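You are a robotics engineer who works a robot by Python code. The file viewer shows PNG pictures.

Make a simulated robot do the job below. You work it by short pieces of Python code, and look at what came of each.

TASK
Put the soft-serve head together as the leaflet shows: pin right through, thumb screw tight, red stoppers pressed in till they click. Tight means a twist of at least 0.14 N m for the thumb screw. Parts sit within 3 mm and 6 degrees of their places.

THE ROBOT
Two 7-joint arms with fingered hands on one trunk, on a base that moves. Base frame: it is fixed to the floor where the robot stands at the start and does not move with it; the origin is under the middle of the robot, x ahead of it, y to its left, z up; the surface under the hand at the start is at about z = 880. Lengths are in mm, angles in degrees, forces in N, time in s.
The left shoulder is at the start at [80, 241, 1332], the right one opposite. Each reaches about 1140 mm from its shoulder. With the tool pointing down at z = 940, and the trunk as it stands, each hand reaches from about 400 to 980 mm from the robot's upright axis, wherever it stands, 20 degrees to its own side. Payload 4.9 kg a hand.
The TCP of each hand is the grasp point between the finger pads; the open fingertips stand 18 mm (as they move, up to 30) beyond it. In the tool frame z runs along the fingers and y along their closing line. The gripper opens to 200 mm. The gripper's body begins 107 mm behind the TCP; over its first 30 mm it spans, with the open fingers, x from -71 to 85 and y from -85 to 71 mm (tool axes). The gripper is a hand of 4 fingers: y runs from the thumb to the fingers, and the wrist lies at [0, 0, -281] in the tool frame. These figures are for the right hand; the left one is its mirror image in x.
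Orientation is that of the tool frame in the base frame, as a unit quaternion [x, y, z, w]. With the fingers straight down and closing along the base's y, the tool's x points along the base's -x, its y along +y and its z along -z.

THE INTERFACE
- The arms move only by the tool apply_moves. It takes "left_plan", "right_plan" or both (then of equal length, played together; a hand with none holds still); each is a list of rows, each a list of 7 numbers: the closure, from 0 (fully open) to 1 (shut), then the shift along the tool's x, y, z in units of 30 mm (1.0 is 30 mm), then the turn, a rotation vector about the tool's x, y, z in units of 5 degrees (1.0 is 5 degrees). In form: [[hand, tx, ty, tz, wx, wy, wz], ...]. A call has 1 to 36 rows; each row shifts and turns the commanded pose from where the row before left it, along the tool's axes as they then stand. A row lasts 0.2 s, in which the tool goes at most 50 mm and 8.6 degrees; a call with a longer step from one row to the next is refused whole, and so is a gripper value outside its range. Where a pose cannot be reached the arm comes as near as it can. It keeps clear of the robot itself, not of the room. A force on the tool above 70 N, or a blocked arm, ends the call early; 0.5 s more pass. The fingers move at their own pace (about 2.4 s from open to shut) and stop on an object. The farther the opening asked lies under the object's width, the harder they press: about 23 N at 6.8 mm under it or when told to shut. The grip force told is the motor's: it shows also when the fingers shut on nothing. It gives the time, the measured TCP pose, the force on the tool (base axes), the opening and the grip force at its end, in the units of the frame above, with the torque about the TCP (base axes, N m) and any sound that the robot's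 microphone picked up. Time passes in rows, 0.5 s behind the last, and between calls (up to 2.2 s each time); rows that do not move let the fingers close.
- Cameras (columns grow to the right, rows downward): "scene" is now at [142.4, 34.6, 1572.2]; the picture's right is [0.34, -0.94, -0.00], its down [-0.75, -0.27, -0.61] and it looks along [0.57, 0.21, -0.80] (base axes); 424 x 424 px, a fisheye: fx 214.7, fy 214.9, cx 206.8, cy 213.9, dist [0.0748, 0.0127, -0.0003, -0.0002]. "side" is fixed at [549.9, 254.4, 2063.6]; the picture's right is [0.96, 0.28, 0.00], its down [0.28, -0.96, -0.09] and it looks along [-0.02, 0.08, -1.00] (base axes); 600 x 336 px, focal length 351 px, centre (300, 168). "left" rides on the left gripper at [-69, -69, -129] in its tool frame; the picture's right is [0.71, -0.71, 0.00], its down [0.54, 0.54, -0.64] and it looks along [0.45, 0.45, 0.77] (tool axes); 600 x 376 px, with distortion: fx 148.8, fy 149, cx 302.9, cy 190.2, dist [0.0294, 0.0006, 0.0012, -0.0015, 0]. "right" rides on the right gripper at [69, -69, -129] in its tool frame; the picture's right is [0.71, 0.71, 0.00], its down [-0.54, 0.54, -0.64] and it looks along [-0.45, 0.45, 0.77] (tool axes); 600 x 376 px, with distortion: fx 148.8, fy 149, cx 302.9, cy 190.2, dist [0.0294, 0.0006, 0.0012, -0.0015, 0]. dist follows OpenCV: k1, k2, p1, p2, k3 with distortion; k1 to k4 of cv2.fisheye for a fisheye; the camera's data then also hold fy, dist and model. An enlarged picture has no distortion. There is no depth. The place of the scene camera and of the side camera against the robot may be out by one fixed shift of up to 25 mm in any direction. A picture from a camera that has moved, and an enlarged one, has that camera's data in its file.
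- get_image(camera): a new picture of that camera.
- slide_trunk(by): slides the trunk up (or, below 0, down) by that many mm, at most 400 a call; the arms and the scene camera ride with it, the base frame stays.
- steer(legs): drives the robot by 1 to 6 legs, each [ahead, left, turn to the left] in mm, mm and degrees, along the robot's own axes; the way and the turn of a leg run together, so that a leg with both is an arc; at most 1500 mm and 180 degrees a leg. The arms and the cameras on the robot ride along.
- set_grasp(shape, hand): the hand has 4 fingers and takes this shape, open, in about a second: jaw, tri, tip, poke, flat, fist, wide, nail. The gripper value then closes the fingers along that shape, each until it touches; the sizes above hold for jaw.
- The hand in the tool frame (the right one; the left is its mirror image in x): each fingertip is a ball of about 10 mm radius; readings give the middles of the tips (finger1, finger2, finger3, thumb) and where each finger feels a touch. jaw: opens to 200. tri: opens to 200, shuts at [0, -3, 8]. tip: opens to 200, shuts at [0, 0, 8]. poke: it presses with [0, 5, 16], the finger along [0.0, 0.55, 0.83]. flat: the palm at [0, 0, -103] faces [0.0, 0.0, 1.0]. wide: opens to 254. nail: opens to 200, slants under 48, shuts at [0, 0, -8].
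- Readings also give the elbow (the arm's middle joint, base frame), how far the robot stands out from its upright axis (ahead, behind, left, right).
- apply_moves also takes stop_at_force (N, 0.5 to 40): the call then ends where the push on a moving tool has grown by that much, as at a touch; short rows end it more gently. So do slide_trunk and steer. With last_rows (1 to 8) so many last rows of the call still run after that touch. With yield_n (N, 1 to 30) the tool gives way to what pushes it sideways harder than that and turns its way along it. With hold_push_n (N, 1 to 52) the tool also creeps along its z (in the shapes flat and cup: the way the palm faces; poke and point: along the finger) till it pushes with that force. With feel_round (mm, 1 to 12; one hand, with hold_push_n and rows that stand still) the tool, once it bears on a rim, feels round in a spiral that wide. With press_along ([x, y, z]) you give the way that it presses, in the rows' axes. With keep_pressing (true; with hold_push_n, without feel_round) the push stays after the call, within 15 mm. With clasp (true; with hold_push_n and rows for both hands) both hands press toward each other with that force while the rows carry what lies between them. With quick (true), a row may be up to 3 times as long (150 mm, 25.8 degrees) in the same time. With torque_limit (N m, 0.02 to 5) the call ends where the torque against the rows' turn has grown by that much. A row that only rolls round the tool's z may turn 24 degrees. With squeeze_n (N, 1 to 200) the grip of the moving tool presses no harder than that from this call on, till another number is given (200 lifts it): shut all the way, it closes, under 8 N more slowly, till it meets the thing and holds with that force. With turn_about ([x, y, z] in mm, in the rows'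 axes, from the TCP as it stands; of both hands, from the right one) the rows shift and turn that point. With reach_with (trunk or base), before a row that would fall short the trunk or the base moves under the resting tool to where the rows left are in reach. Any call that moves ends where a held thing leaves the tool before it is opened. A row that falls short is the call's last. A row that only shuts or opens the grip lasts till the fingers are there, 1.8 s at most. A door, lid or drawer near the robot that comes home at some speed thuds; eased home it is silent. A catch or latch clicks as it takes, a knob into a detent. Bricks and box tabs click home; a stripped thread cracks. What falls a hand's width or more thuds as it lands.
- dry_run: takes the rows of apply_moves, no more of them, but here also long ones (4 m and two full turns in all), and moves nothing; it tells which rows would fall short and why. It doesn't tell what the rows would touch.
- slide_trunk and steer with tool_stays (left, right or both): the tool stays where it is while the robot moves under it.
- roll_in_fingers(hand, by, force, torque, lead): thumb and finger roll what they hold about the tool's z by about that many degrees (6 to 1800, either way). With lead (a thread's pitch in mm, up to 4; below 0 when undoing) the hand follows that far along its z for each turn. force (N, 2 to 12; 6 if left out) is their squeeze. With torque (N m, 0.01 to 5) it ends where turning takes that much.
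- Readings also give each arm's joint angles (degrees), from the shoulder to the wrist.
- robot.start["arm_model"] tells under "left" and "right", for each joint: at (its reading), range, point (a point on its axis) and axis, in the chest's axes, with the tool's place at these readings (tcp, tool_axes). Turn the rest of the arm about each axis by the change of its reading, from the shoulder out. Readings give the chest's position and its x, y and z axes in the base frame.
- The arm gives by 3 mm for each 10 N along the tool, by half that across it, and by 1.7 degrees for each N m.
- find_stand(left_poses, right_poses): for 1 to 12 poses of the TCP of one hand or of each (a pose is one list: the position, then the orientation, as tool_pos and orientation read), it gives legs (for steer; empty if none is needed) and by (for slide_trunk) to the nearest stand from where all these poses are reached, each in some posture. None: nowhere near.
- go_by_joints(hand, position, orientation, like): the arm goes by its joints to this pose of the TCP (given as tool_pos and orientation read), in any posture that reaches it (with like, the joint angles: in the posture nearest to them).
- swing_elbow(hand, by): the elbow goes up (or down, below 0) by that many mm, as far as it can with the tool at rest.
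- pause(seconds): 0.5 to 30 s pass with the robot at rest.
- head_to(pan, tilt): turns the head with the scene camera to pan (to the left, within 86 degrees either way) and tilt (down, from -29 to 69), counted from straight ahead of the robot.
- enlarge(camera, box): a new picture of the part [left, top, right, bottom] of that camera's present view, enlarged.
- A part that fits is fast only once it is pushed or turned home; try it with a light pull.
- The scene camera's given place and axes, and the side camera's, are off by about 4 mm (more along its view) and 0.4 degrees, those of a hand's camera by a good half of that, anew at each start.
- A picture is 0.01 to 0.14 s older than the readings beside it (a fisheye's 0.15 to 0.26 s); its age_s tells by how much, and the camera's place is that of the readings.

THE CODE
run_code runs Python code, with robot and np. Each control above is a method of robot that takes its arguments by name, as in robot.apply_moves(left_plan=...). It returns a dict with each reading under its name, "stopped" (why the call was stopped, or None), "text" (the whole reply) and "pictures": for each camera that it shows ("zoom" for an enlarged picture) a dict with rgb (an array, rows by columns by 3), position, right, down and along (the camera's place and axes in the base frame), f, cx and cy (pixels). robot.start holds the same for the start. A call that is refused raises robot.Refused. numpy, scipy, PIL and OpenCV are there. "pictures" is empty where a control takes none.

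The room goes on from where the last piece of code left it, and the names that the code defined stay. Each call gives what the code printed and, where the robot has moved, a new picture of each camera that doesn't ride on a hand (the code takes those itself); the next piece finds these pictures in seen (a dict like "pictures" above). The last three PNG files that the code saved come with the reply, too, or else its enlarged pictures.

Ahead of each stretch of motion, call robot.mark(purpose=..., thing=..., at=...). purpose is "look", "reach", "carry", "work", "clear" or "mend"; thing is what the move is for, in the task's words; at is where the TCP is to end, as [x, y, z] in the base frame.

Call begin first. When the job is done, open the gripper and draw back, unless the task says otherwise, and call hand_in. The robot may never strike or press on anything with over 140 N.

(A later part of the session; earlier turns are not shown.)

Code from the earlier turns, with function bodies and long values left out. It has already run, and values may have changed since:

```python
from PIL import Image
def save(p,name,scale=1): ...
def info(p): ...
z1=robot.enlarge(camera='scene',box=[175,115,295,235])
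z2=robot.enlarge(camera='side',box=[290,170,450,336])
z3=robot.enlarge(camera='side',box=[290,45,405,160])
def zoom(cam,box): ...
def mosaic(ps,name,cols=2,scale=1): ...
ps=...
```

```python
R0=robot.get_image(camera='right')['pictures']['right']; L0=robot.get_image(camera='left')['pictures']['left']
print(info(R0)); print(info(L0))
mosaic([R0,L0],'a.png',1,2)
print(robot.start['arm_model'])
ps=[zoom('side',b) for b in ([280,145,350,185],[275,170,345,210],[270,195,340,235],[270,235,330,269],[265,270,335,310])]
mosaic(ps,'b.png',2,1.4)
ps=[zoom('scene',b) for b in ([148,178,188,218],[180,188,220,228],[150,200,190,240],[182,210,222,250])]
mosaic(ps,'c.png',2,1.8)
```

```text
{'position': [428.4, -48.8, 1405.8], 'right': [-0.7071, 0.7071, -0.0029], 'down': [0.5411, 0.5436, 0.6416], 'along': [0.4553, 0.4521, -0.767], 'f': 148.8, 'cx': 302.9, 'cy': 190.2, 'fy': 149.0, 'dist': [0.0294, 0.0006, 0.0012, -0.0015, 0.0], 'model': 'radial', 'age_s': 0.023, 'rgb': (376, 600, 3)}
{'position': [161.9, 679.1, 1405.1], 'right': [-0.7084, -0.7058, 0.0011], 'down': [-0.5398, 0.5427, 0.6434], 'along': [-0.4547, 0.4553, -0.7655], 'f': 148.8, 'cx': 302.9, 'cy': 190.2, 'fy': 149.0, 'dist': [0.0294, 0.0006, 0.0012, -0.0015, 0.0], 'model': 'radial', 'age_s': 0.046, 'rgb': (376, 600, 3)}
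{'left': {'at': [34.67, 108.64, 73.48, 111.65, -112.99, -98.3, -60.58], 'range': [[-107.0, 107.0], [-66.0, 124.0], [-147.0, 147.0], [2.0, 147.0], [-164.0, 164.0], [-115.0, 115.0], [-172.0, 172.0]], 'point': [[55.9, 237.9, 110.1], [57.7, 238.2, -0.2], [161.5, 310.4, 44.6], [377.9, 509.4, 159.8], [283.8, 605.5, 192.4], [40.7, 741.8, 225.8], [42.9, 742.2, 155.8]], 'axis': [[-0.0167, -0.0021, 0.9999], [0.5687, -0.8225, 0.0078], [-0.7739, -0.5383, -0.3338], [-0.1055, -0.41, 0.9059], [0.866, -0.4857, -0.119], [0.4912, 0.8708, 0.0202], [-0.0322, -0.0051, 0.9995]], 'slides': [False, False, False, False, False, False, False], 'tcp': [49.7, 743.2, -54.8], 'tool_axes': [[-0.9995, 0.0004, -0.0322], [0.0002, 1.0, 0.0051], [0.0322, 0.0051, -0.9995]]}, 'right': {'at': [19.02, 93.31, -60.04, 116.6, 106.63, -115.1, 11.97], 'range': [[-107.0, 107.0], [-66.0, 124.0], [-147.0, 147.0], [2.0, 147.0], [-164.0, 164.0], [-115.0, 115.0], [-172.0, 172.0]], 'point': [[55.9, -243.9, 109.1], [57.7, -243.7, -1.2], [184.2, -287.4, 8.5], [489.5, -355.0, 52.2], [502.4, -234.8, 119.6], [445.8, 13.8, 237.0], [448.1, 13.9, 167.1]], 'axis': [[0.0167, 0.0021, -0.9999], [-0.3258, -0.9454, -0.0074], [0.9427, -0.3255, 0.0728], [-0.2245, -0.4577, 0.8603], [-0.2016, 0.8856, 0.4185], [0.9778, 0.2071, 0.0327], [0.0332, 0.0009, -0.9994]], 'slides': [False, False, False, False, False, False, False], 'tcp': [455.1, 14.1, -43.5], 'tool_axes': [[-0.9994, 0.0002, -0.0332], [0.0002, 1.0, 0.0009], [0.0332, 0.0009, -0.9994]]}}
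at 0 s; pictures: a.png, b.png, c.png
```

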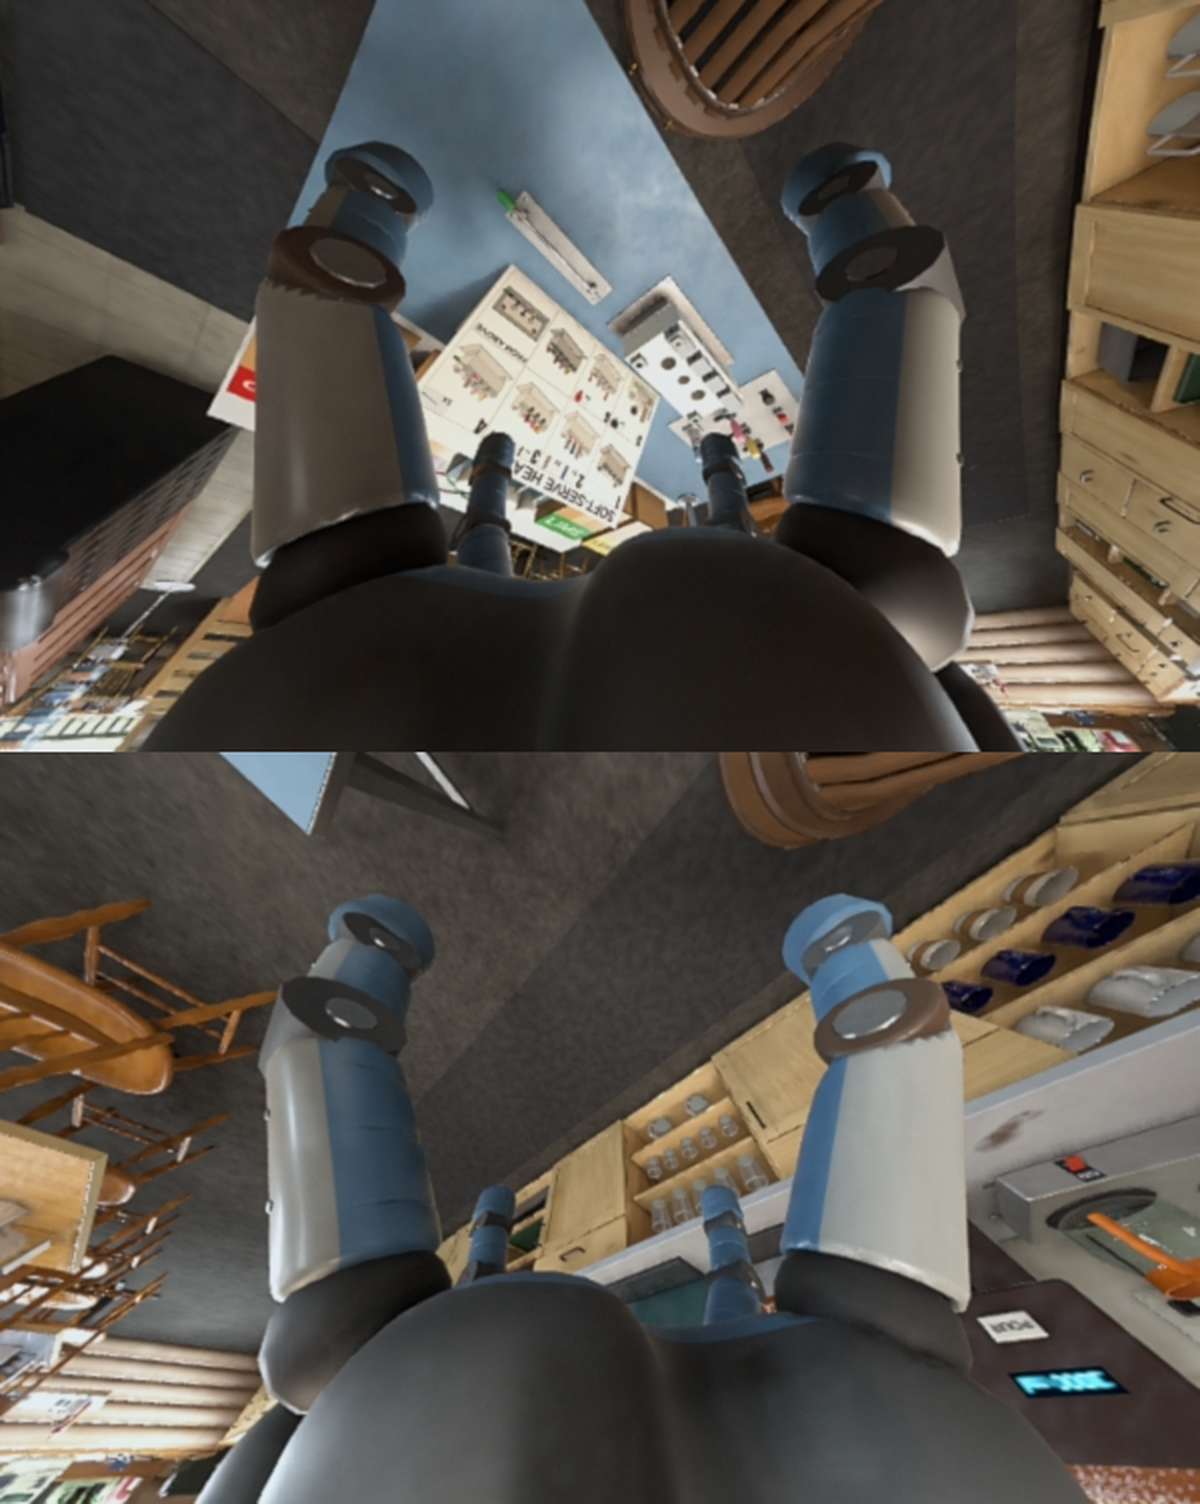

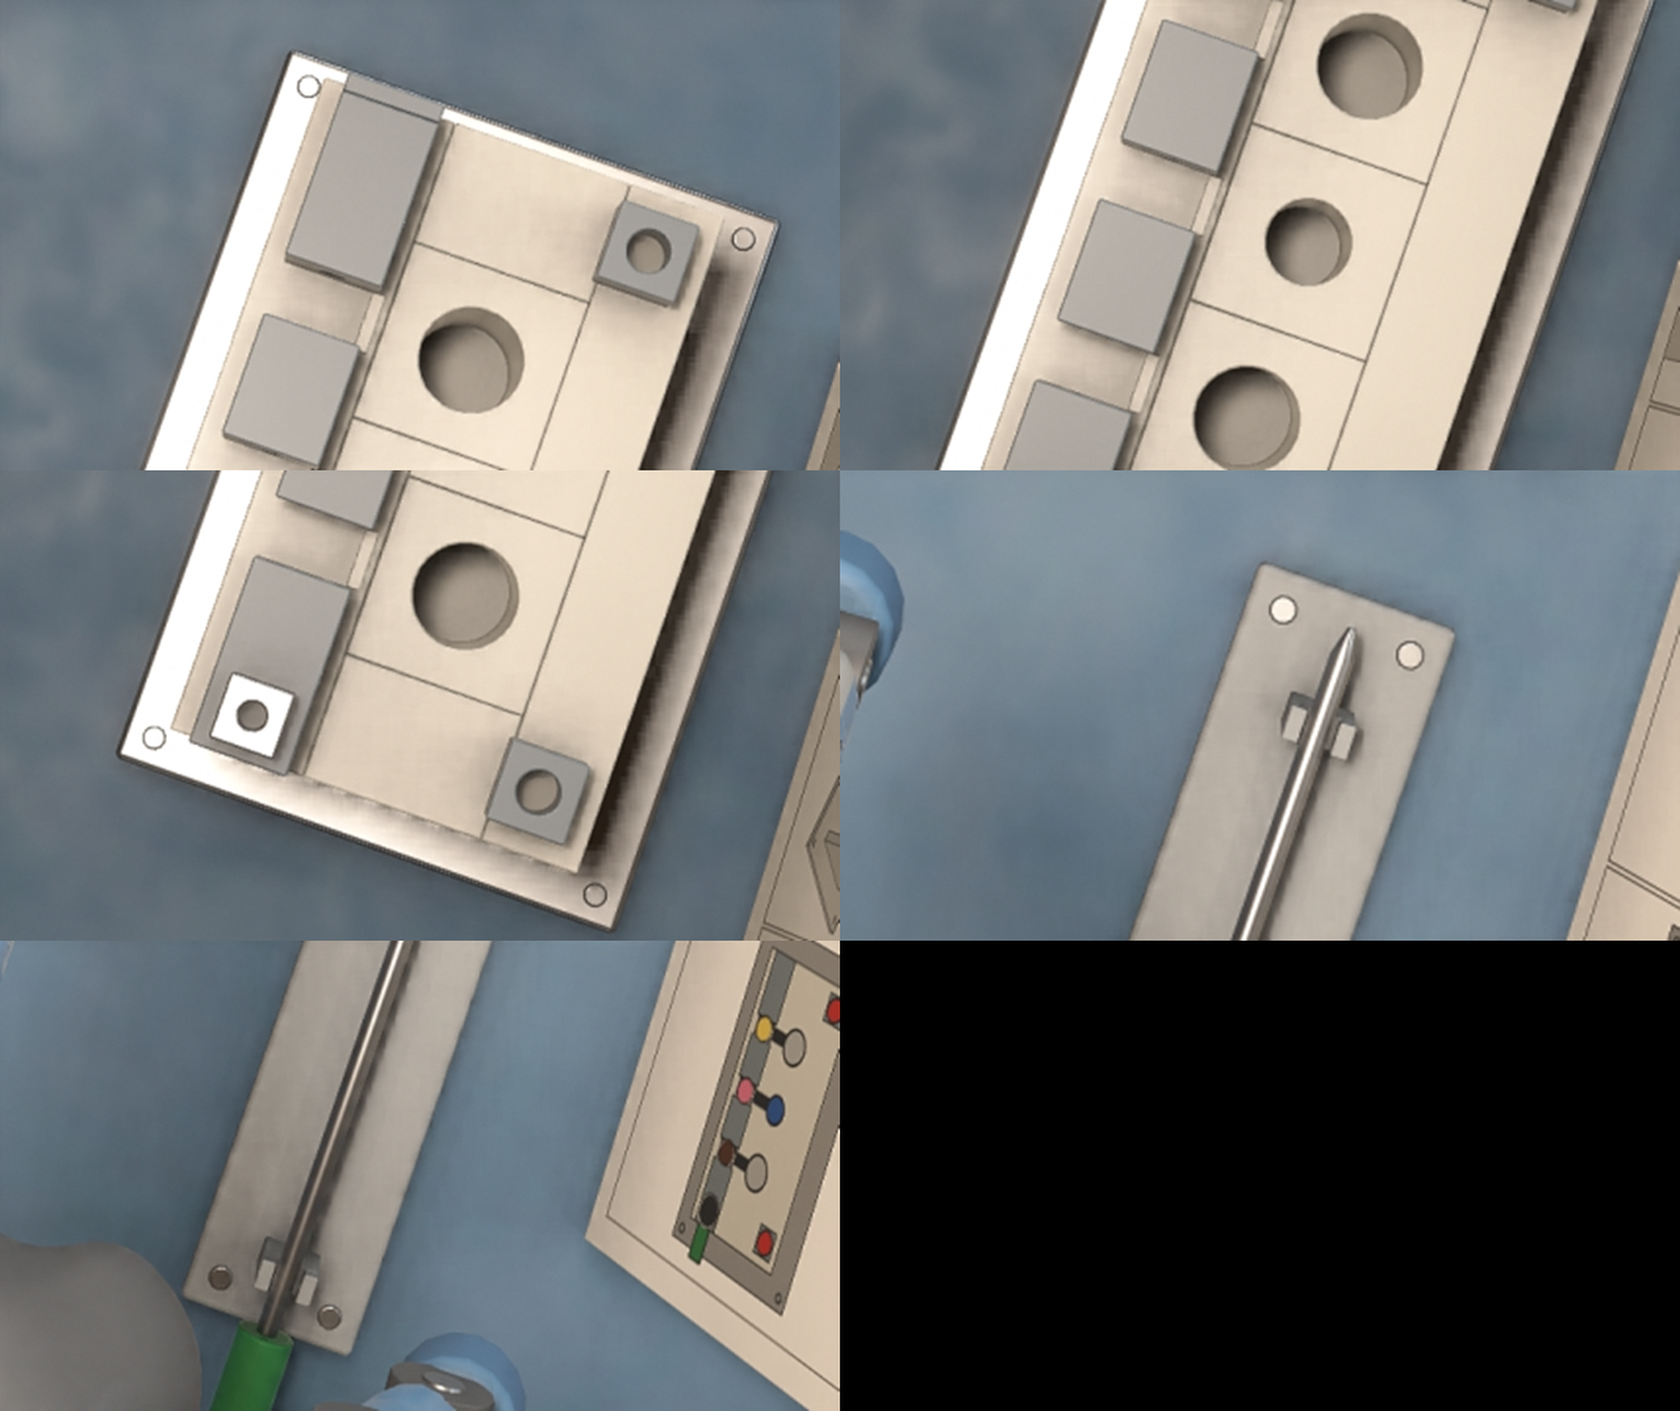

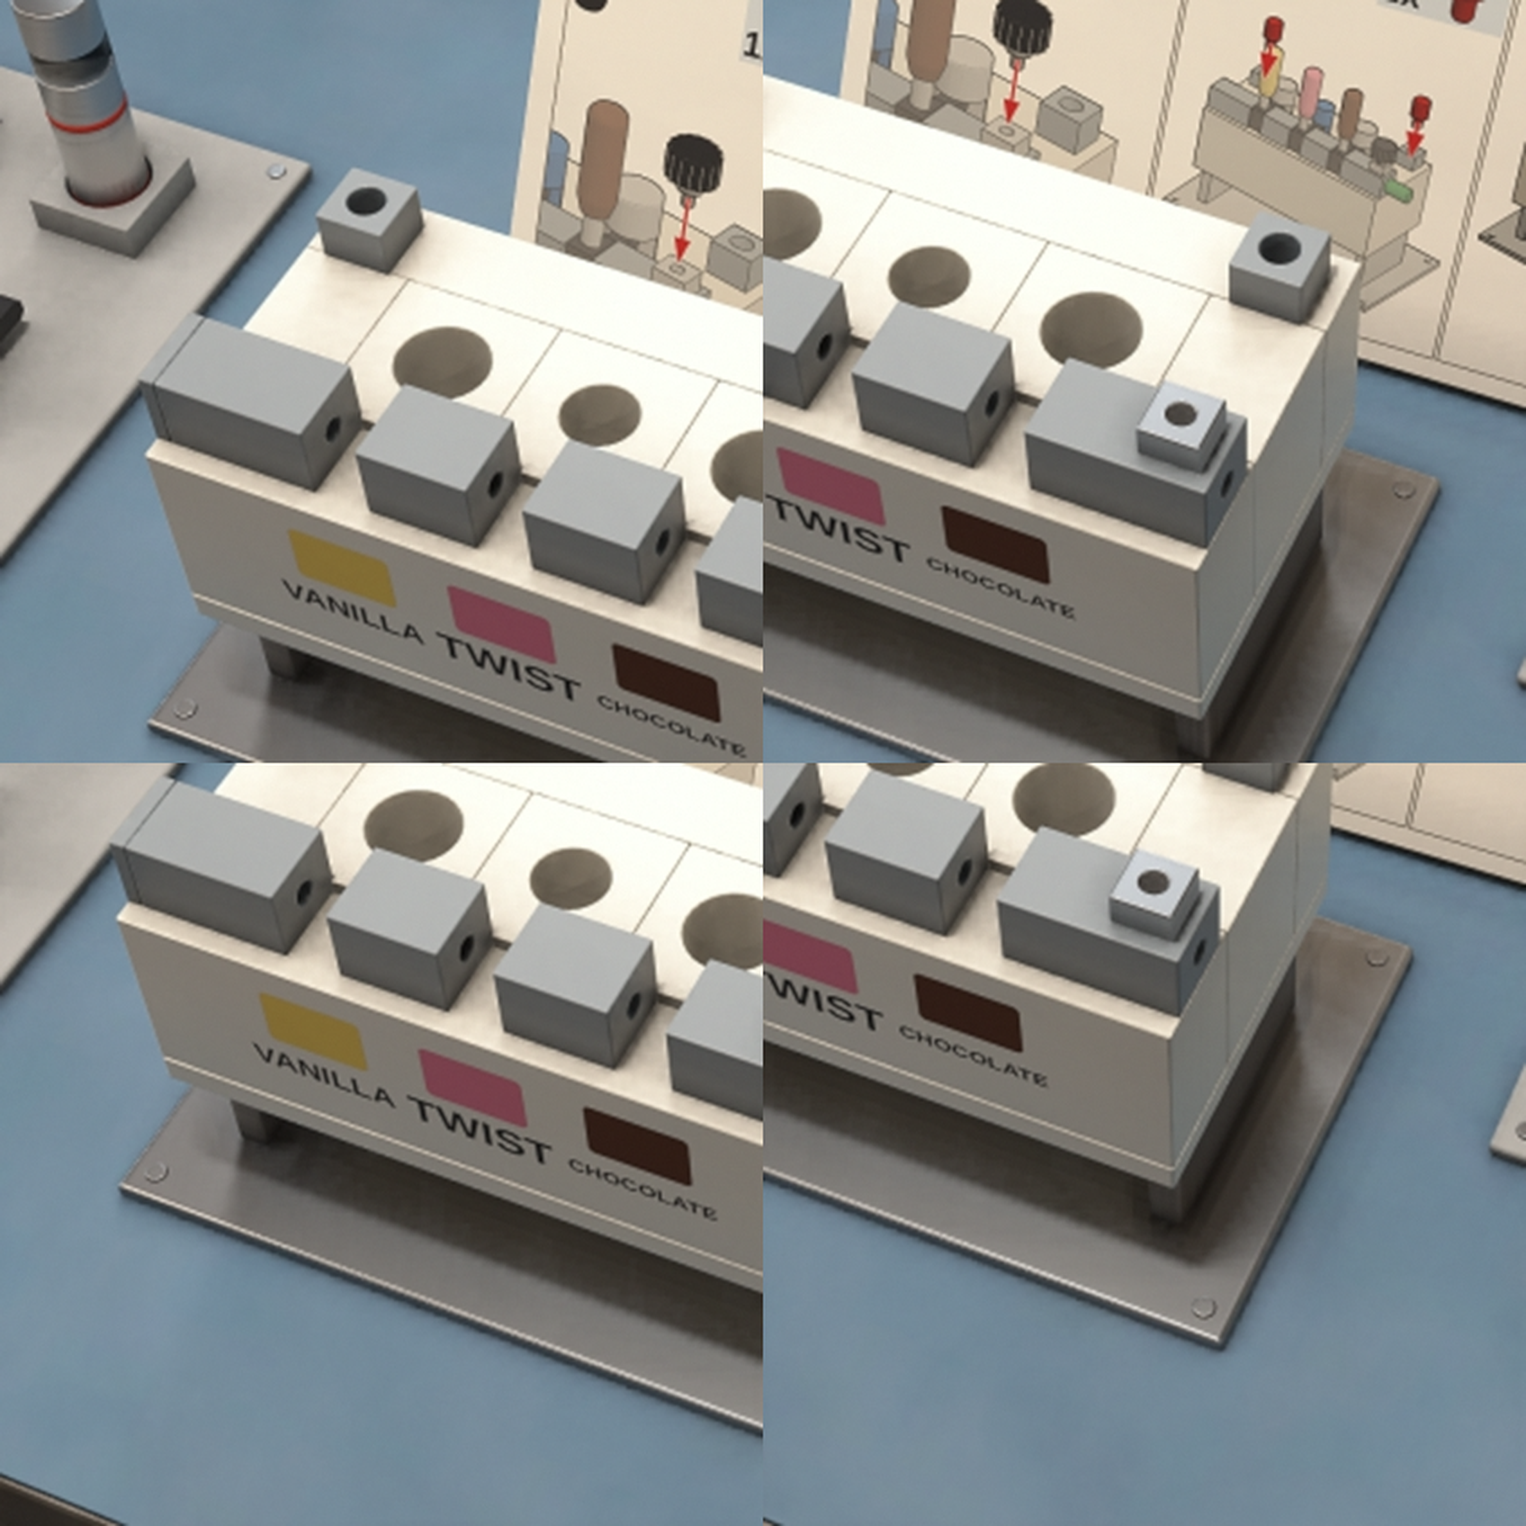

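```python
MOS={}
def mosaic(ps,name,cols=2,scale=1,ims=None):
    ims=ims or [np.asarray(p['rgb'] if isinstance(p,dict) else p).astype(np.uint8) for p in ps]
    h=max(i.shape[0] for i in ims); w=max(i.shape[1] for i in ims)
    rows=(len(ims)+cols-1)//cols
    out=np.zeros((rows*h,cols*w,3),np.uint8)
    for k,i in enumerate(ims): out[(k//cols)*h:(k//cols)*h+i.shape[0],(k%cols)*w:(k%cols)*w+i.shape[1]]=i
    im=Image.fromarray(out)
    if scale!=1: im=im.resize((int(im.width*scale),int(im.height*scale)),Image.LANCZOS)
    im.save(name+'.png' if not name.endswith('.png') else name)
    MOS[name.replace('.png','')]=dict(ps=ps,cols=cols,scale=scale,w=w,h=h)
def mp(name,X,Y):
    m=MOS[name]; x=(X+0.5)/m['scale']-0.5; y=(Y+0.5)/m['scale']-0.5
    c=int((x+.5)//m['w']); r=int((y+.5)//m['h'])
    return m['ps'][r*m['cols']+c], x-c*m['w'], y-r*m['h']
def zoom(cam,box):
    p=robot.enlarge(camera=cam,box=[float(b) for b in box])['pictures']['zoom']; p['cam']=cam; return p
ps=[zoom('side',b) for b in ([280,145,350,185],[275,170,345,210],[270,195,340,235],[270,235,330,269],[265,270,335,310])]
mosaic(ps,'sideH',2,1.4)
ps=[zoom('scene',b) for b in ([148,178,188,218],[180,188,220,228],[150,200,190,240],[182,210,222,250])]
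mosaic(ps,'sceneH',2,1.8)
ps=[zoom('right',b) for b in ([300,135,370,179],[310,168,380,212],[335,182,405,226],[240,88,310,155])]
for p in ps: print(info(p))
mosaic(ps,'rightH',2,1.5)
ps=[zoom('scene',b) for b in ([222,210,262,250],[255,220,295,260])]
mosaic(ps,'sceneP',2,1.8)
```

```text
{'position': [428.4, -48.8, 1405.8], 'right': [-0.7071, 0.7071, -0.0029], 'down': [0.5411, 0.5436, 0.6416], 'along': [0.4553, 0.4521, -0.767], 'f': 1279.3, 'cx': 25.0, 'cy': 472.5, 'age_s': 0.023, 'rgb': (377, 600, 3), 'cam': 'right'}
{'position': [428.4, -48.8, 1405.8], 'right': [-0.7071, 0.7071, -0.0029], 'down': [0.5411, 0.5436, 0.6416], 'along': [0.4553, 0.4521, -0.767], 'f': 1277.1, 'cx': -59.7, 'cy': 190.2, 'age_s': 0.023, 'rgb': (377, 600, 3), 'cam': 'right'}
{'position': [428.4, -48.8, 1405.8], 'right': [-0.7071, 0.7071, -0.0029], 'down': [0.5411, 0.5436, 0.6416], 'along': [0.4553, 0.4521, -0.767], 'f': 1279.3, 'cx': -272.0, 'cy': 70.6, 'age_s': 0.023, 'rgb': (377, 600, 3), 'cam': 'right'}
{'position': [428.4, -48.8, 1405.8], 'right': [-0.7071, 0.7071, -0.0029], 'down': [0.5411, 0.5436, 0.6416], 'along': [0.4553, 0.4521, -0.767], 'f': 848.4, 'cx': 457.2, 'cy': 575.4, 'age_s': 0.023, 'rgb': (377, 600, 3), 'cam': 'right'}
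at 0 s; pictures: sceneH.png, rightH.png, sceneP.png
```

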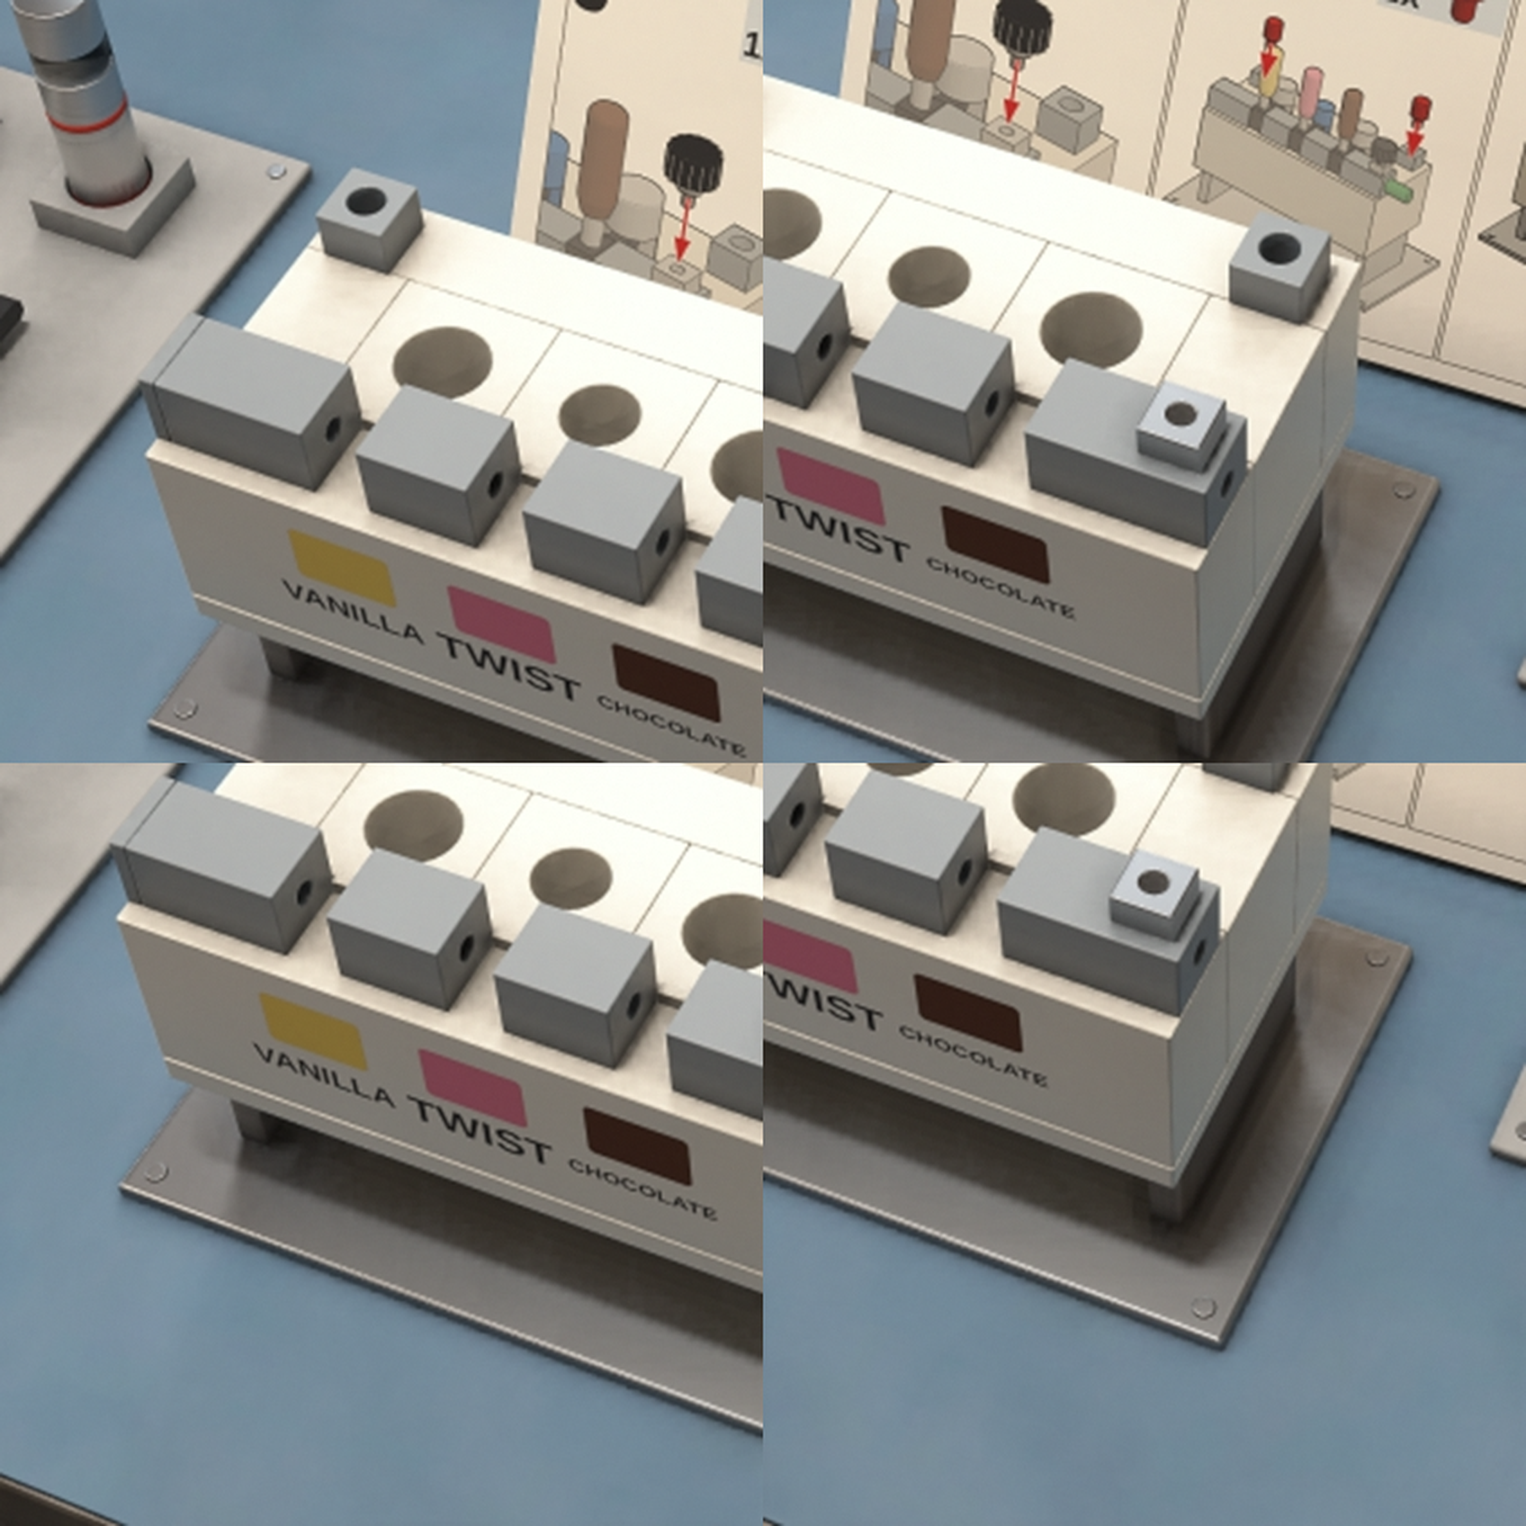

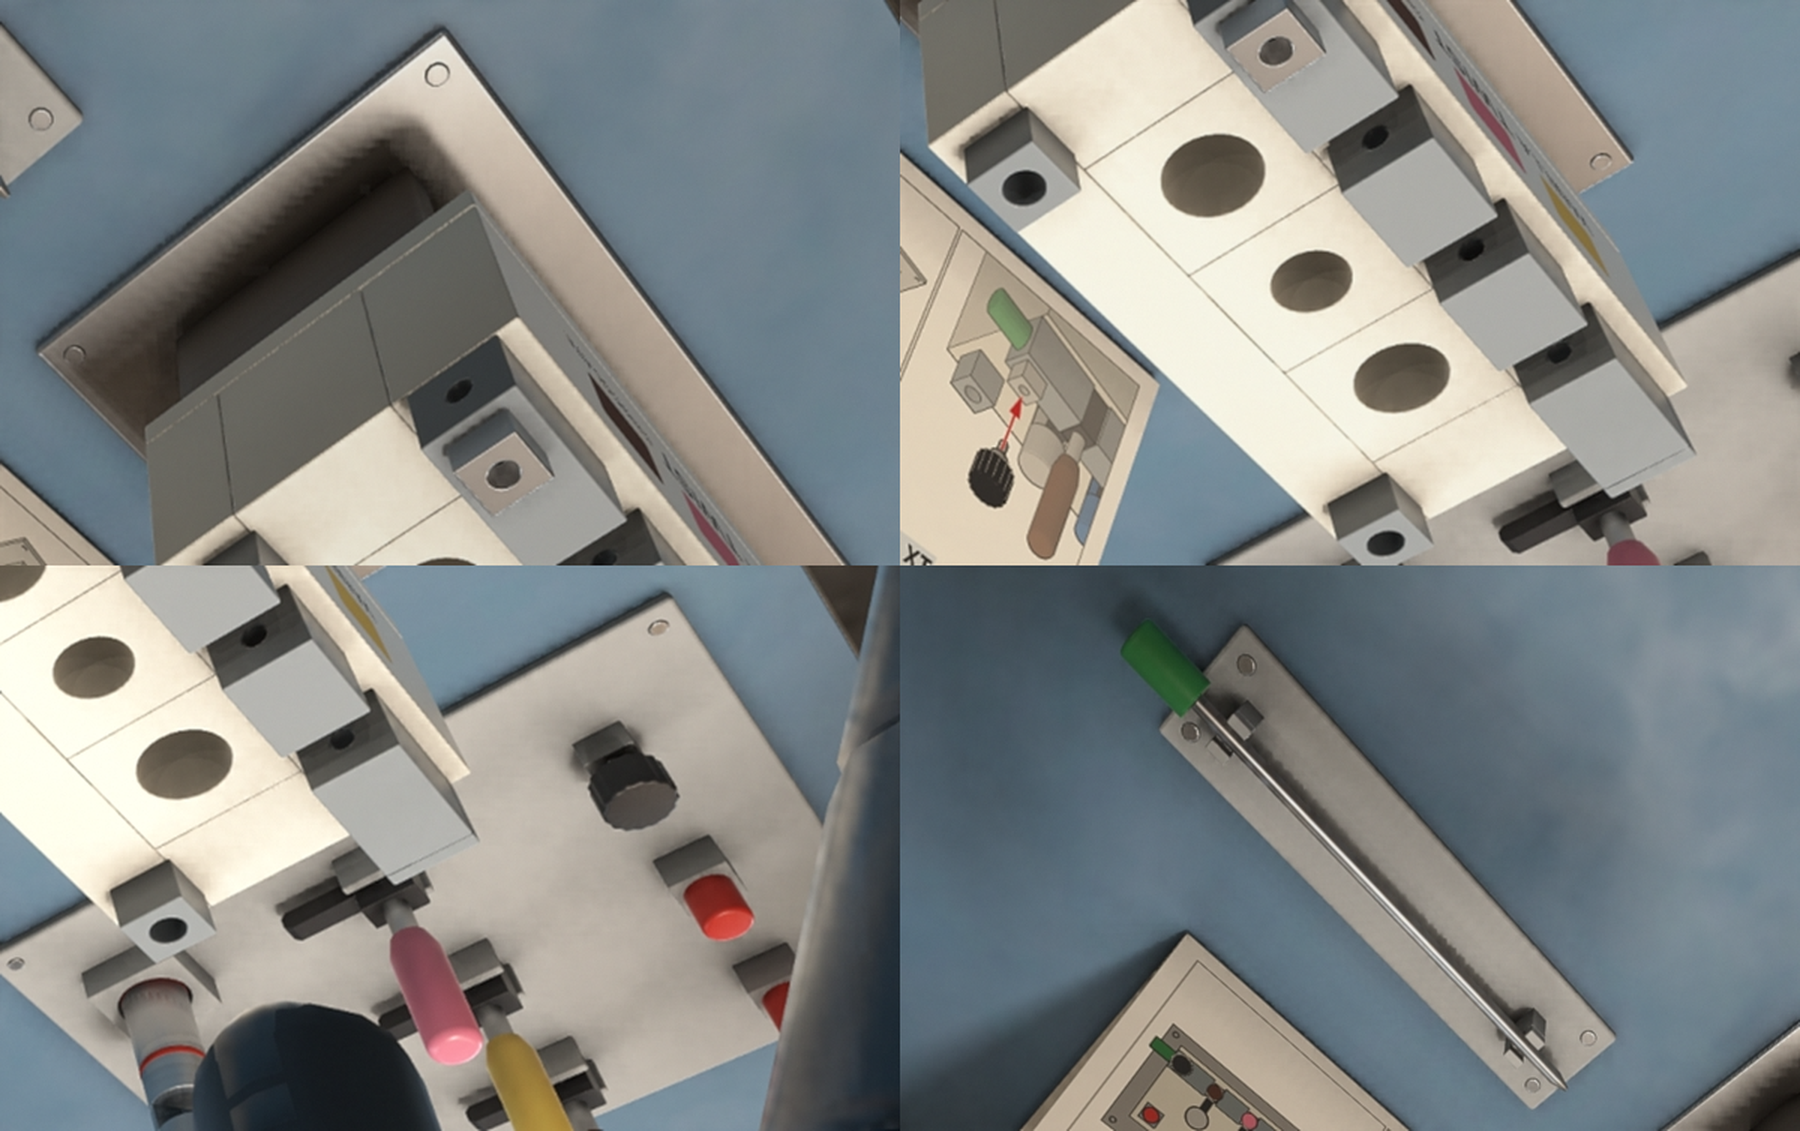

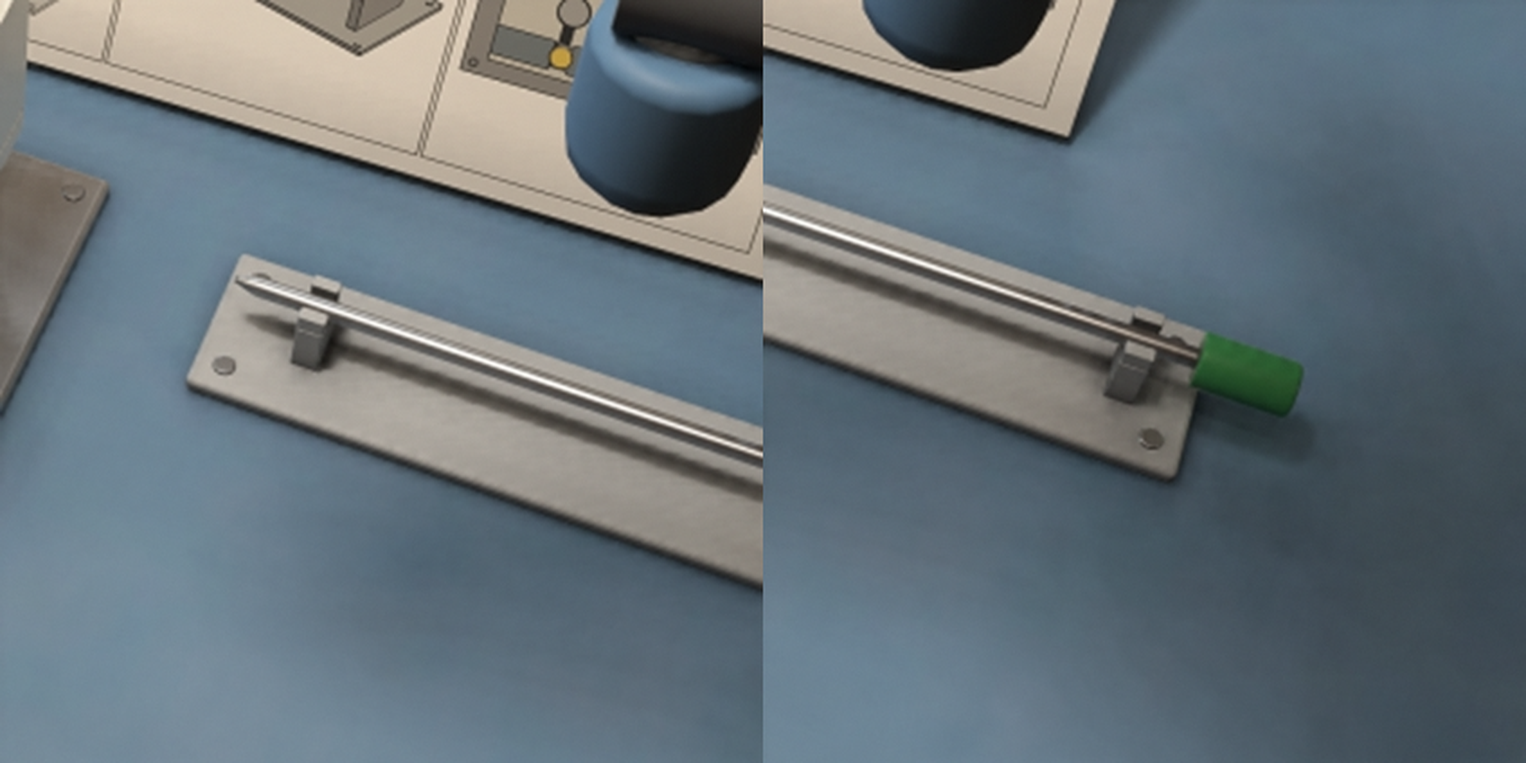

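```python
ps=[zoom('side',b) for b in ([305,48,365,82],[345,62,405,96],[298,80,358,114],[340,90,400,124],[292,104,352,138],[335,120,395,154])]
mosaic(ps,'sideT',2,1.4)
ps=[zoom('scene',b) for b in ([100,158,140,198],[126,163,166,203],[80,185,120,225],[105,192,145,232])]
mosaic(ps,'sceneT',2,1.8)
ps=[zoom('side',[335,165,435,221]),zoom('side',[305,280,405,336]),zoom('scene',[175,115,215,155]),zoom('scene',[272,128,312,168]),zoom('right',[195,125,275,200]),zoom('right',[270,200,350,275])]
mosaic(ps,'leaf',2,1.3)
```

```text
at 0 s; pictures: sideT.png, sceneT.png, leaf.png
```

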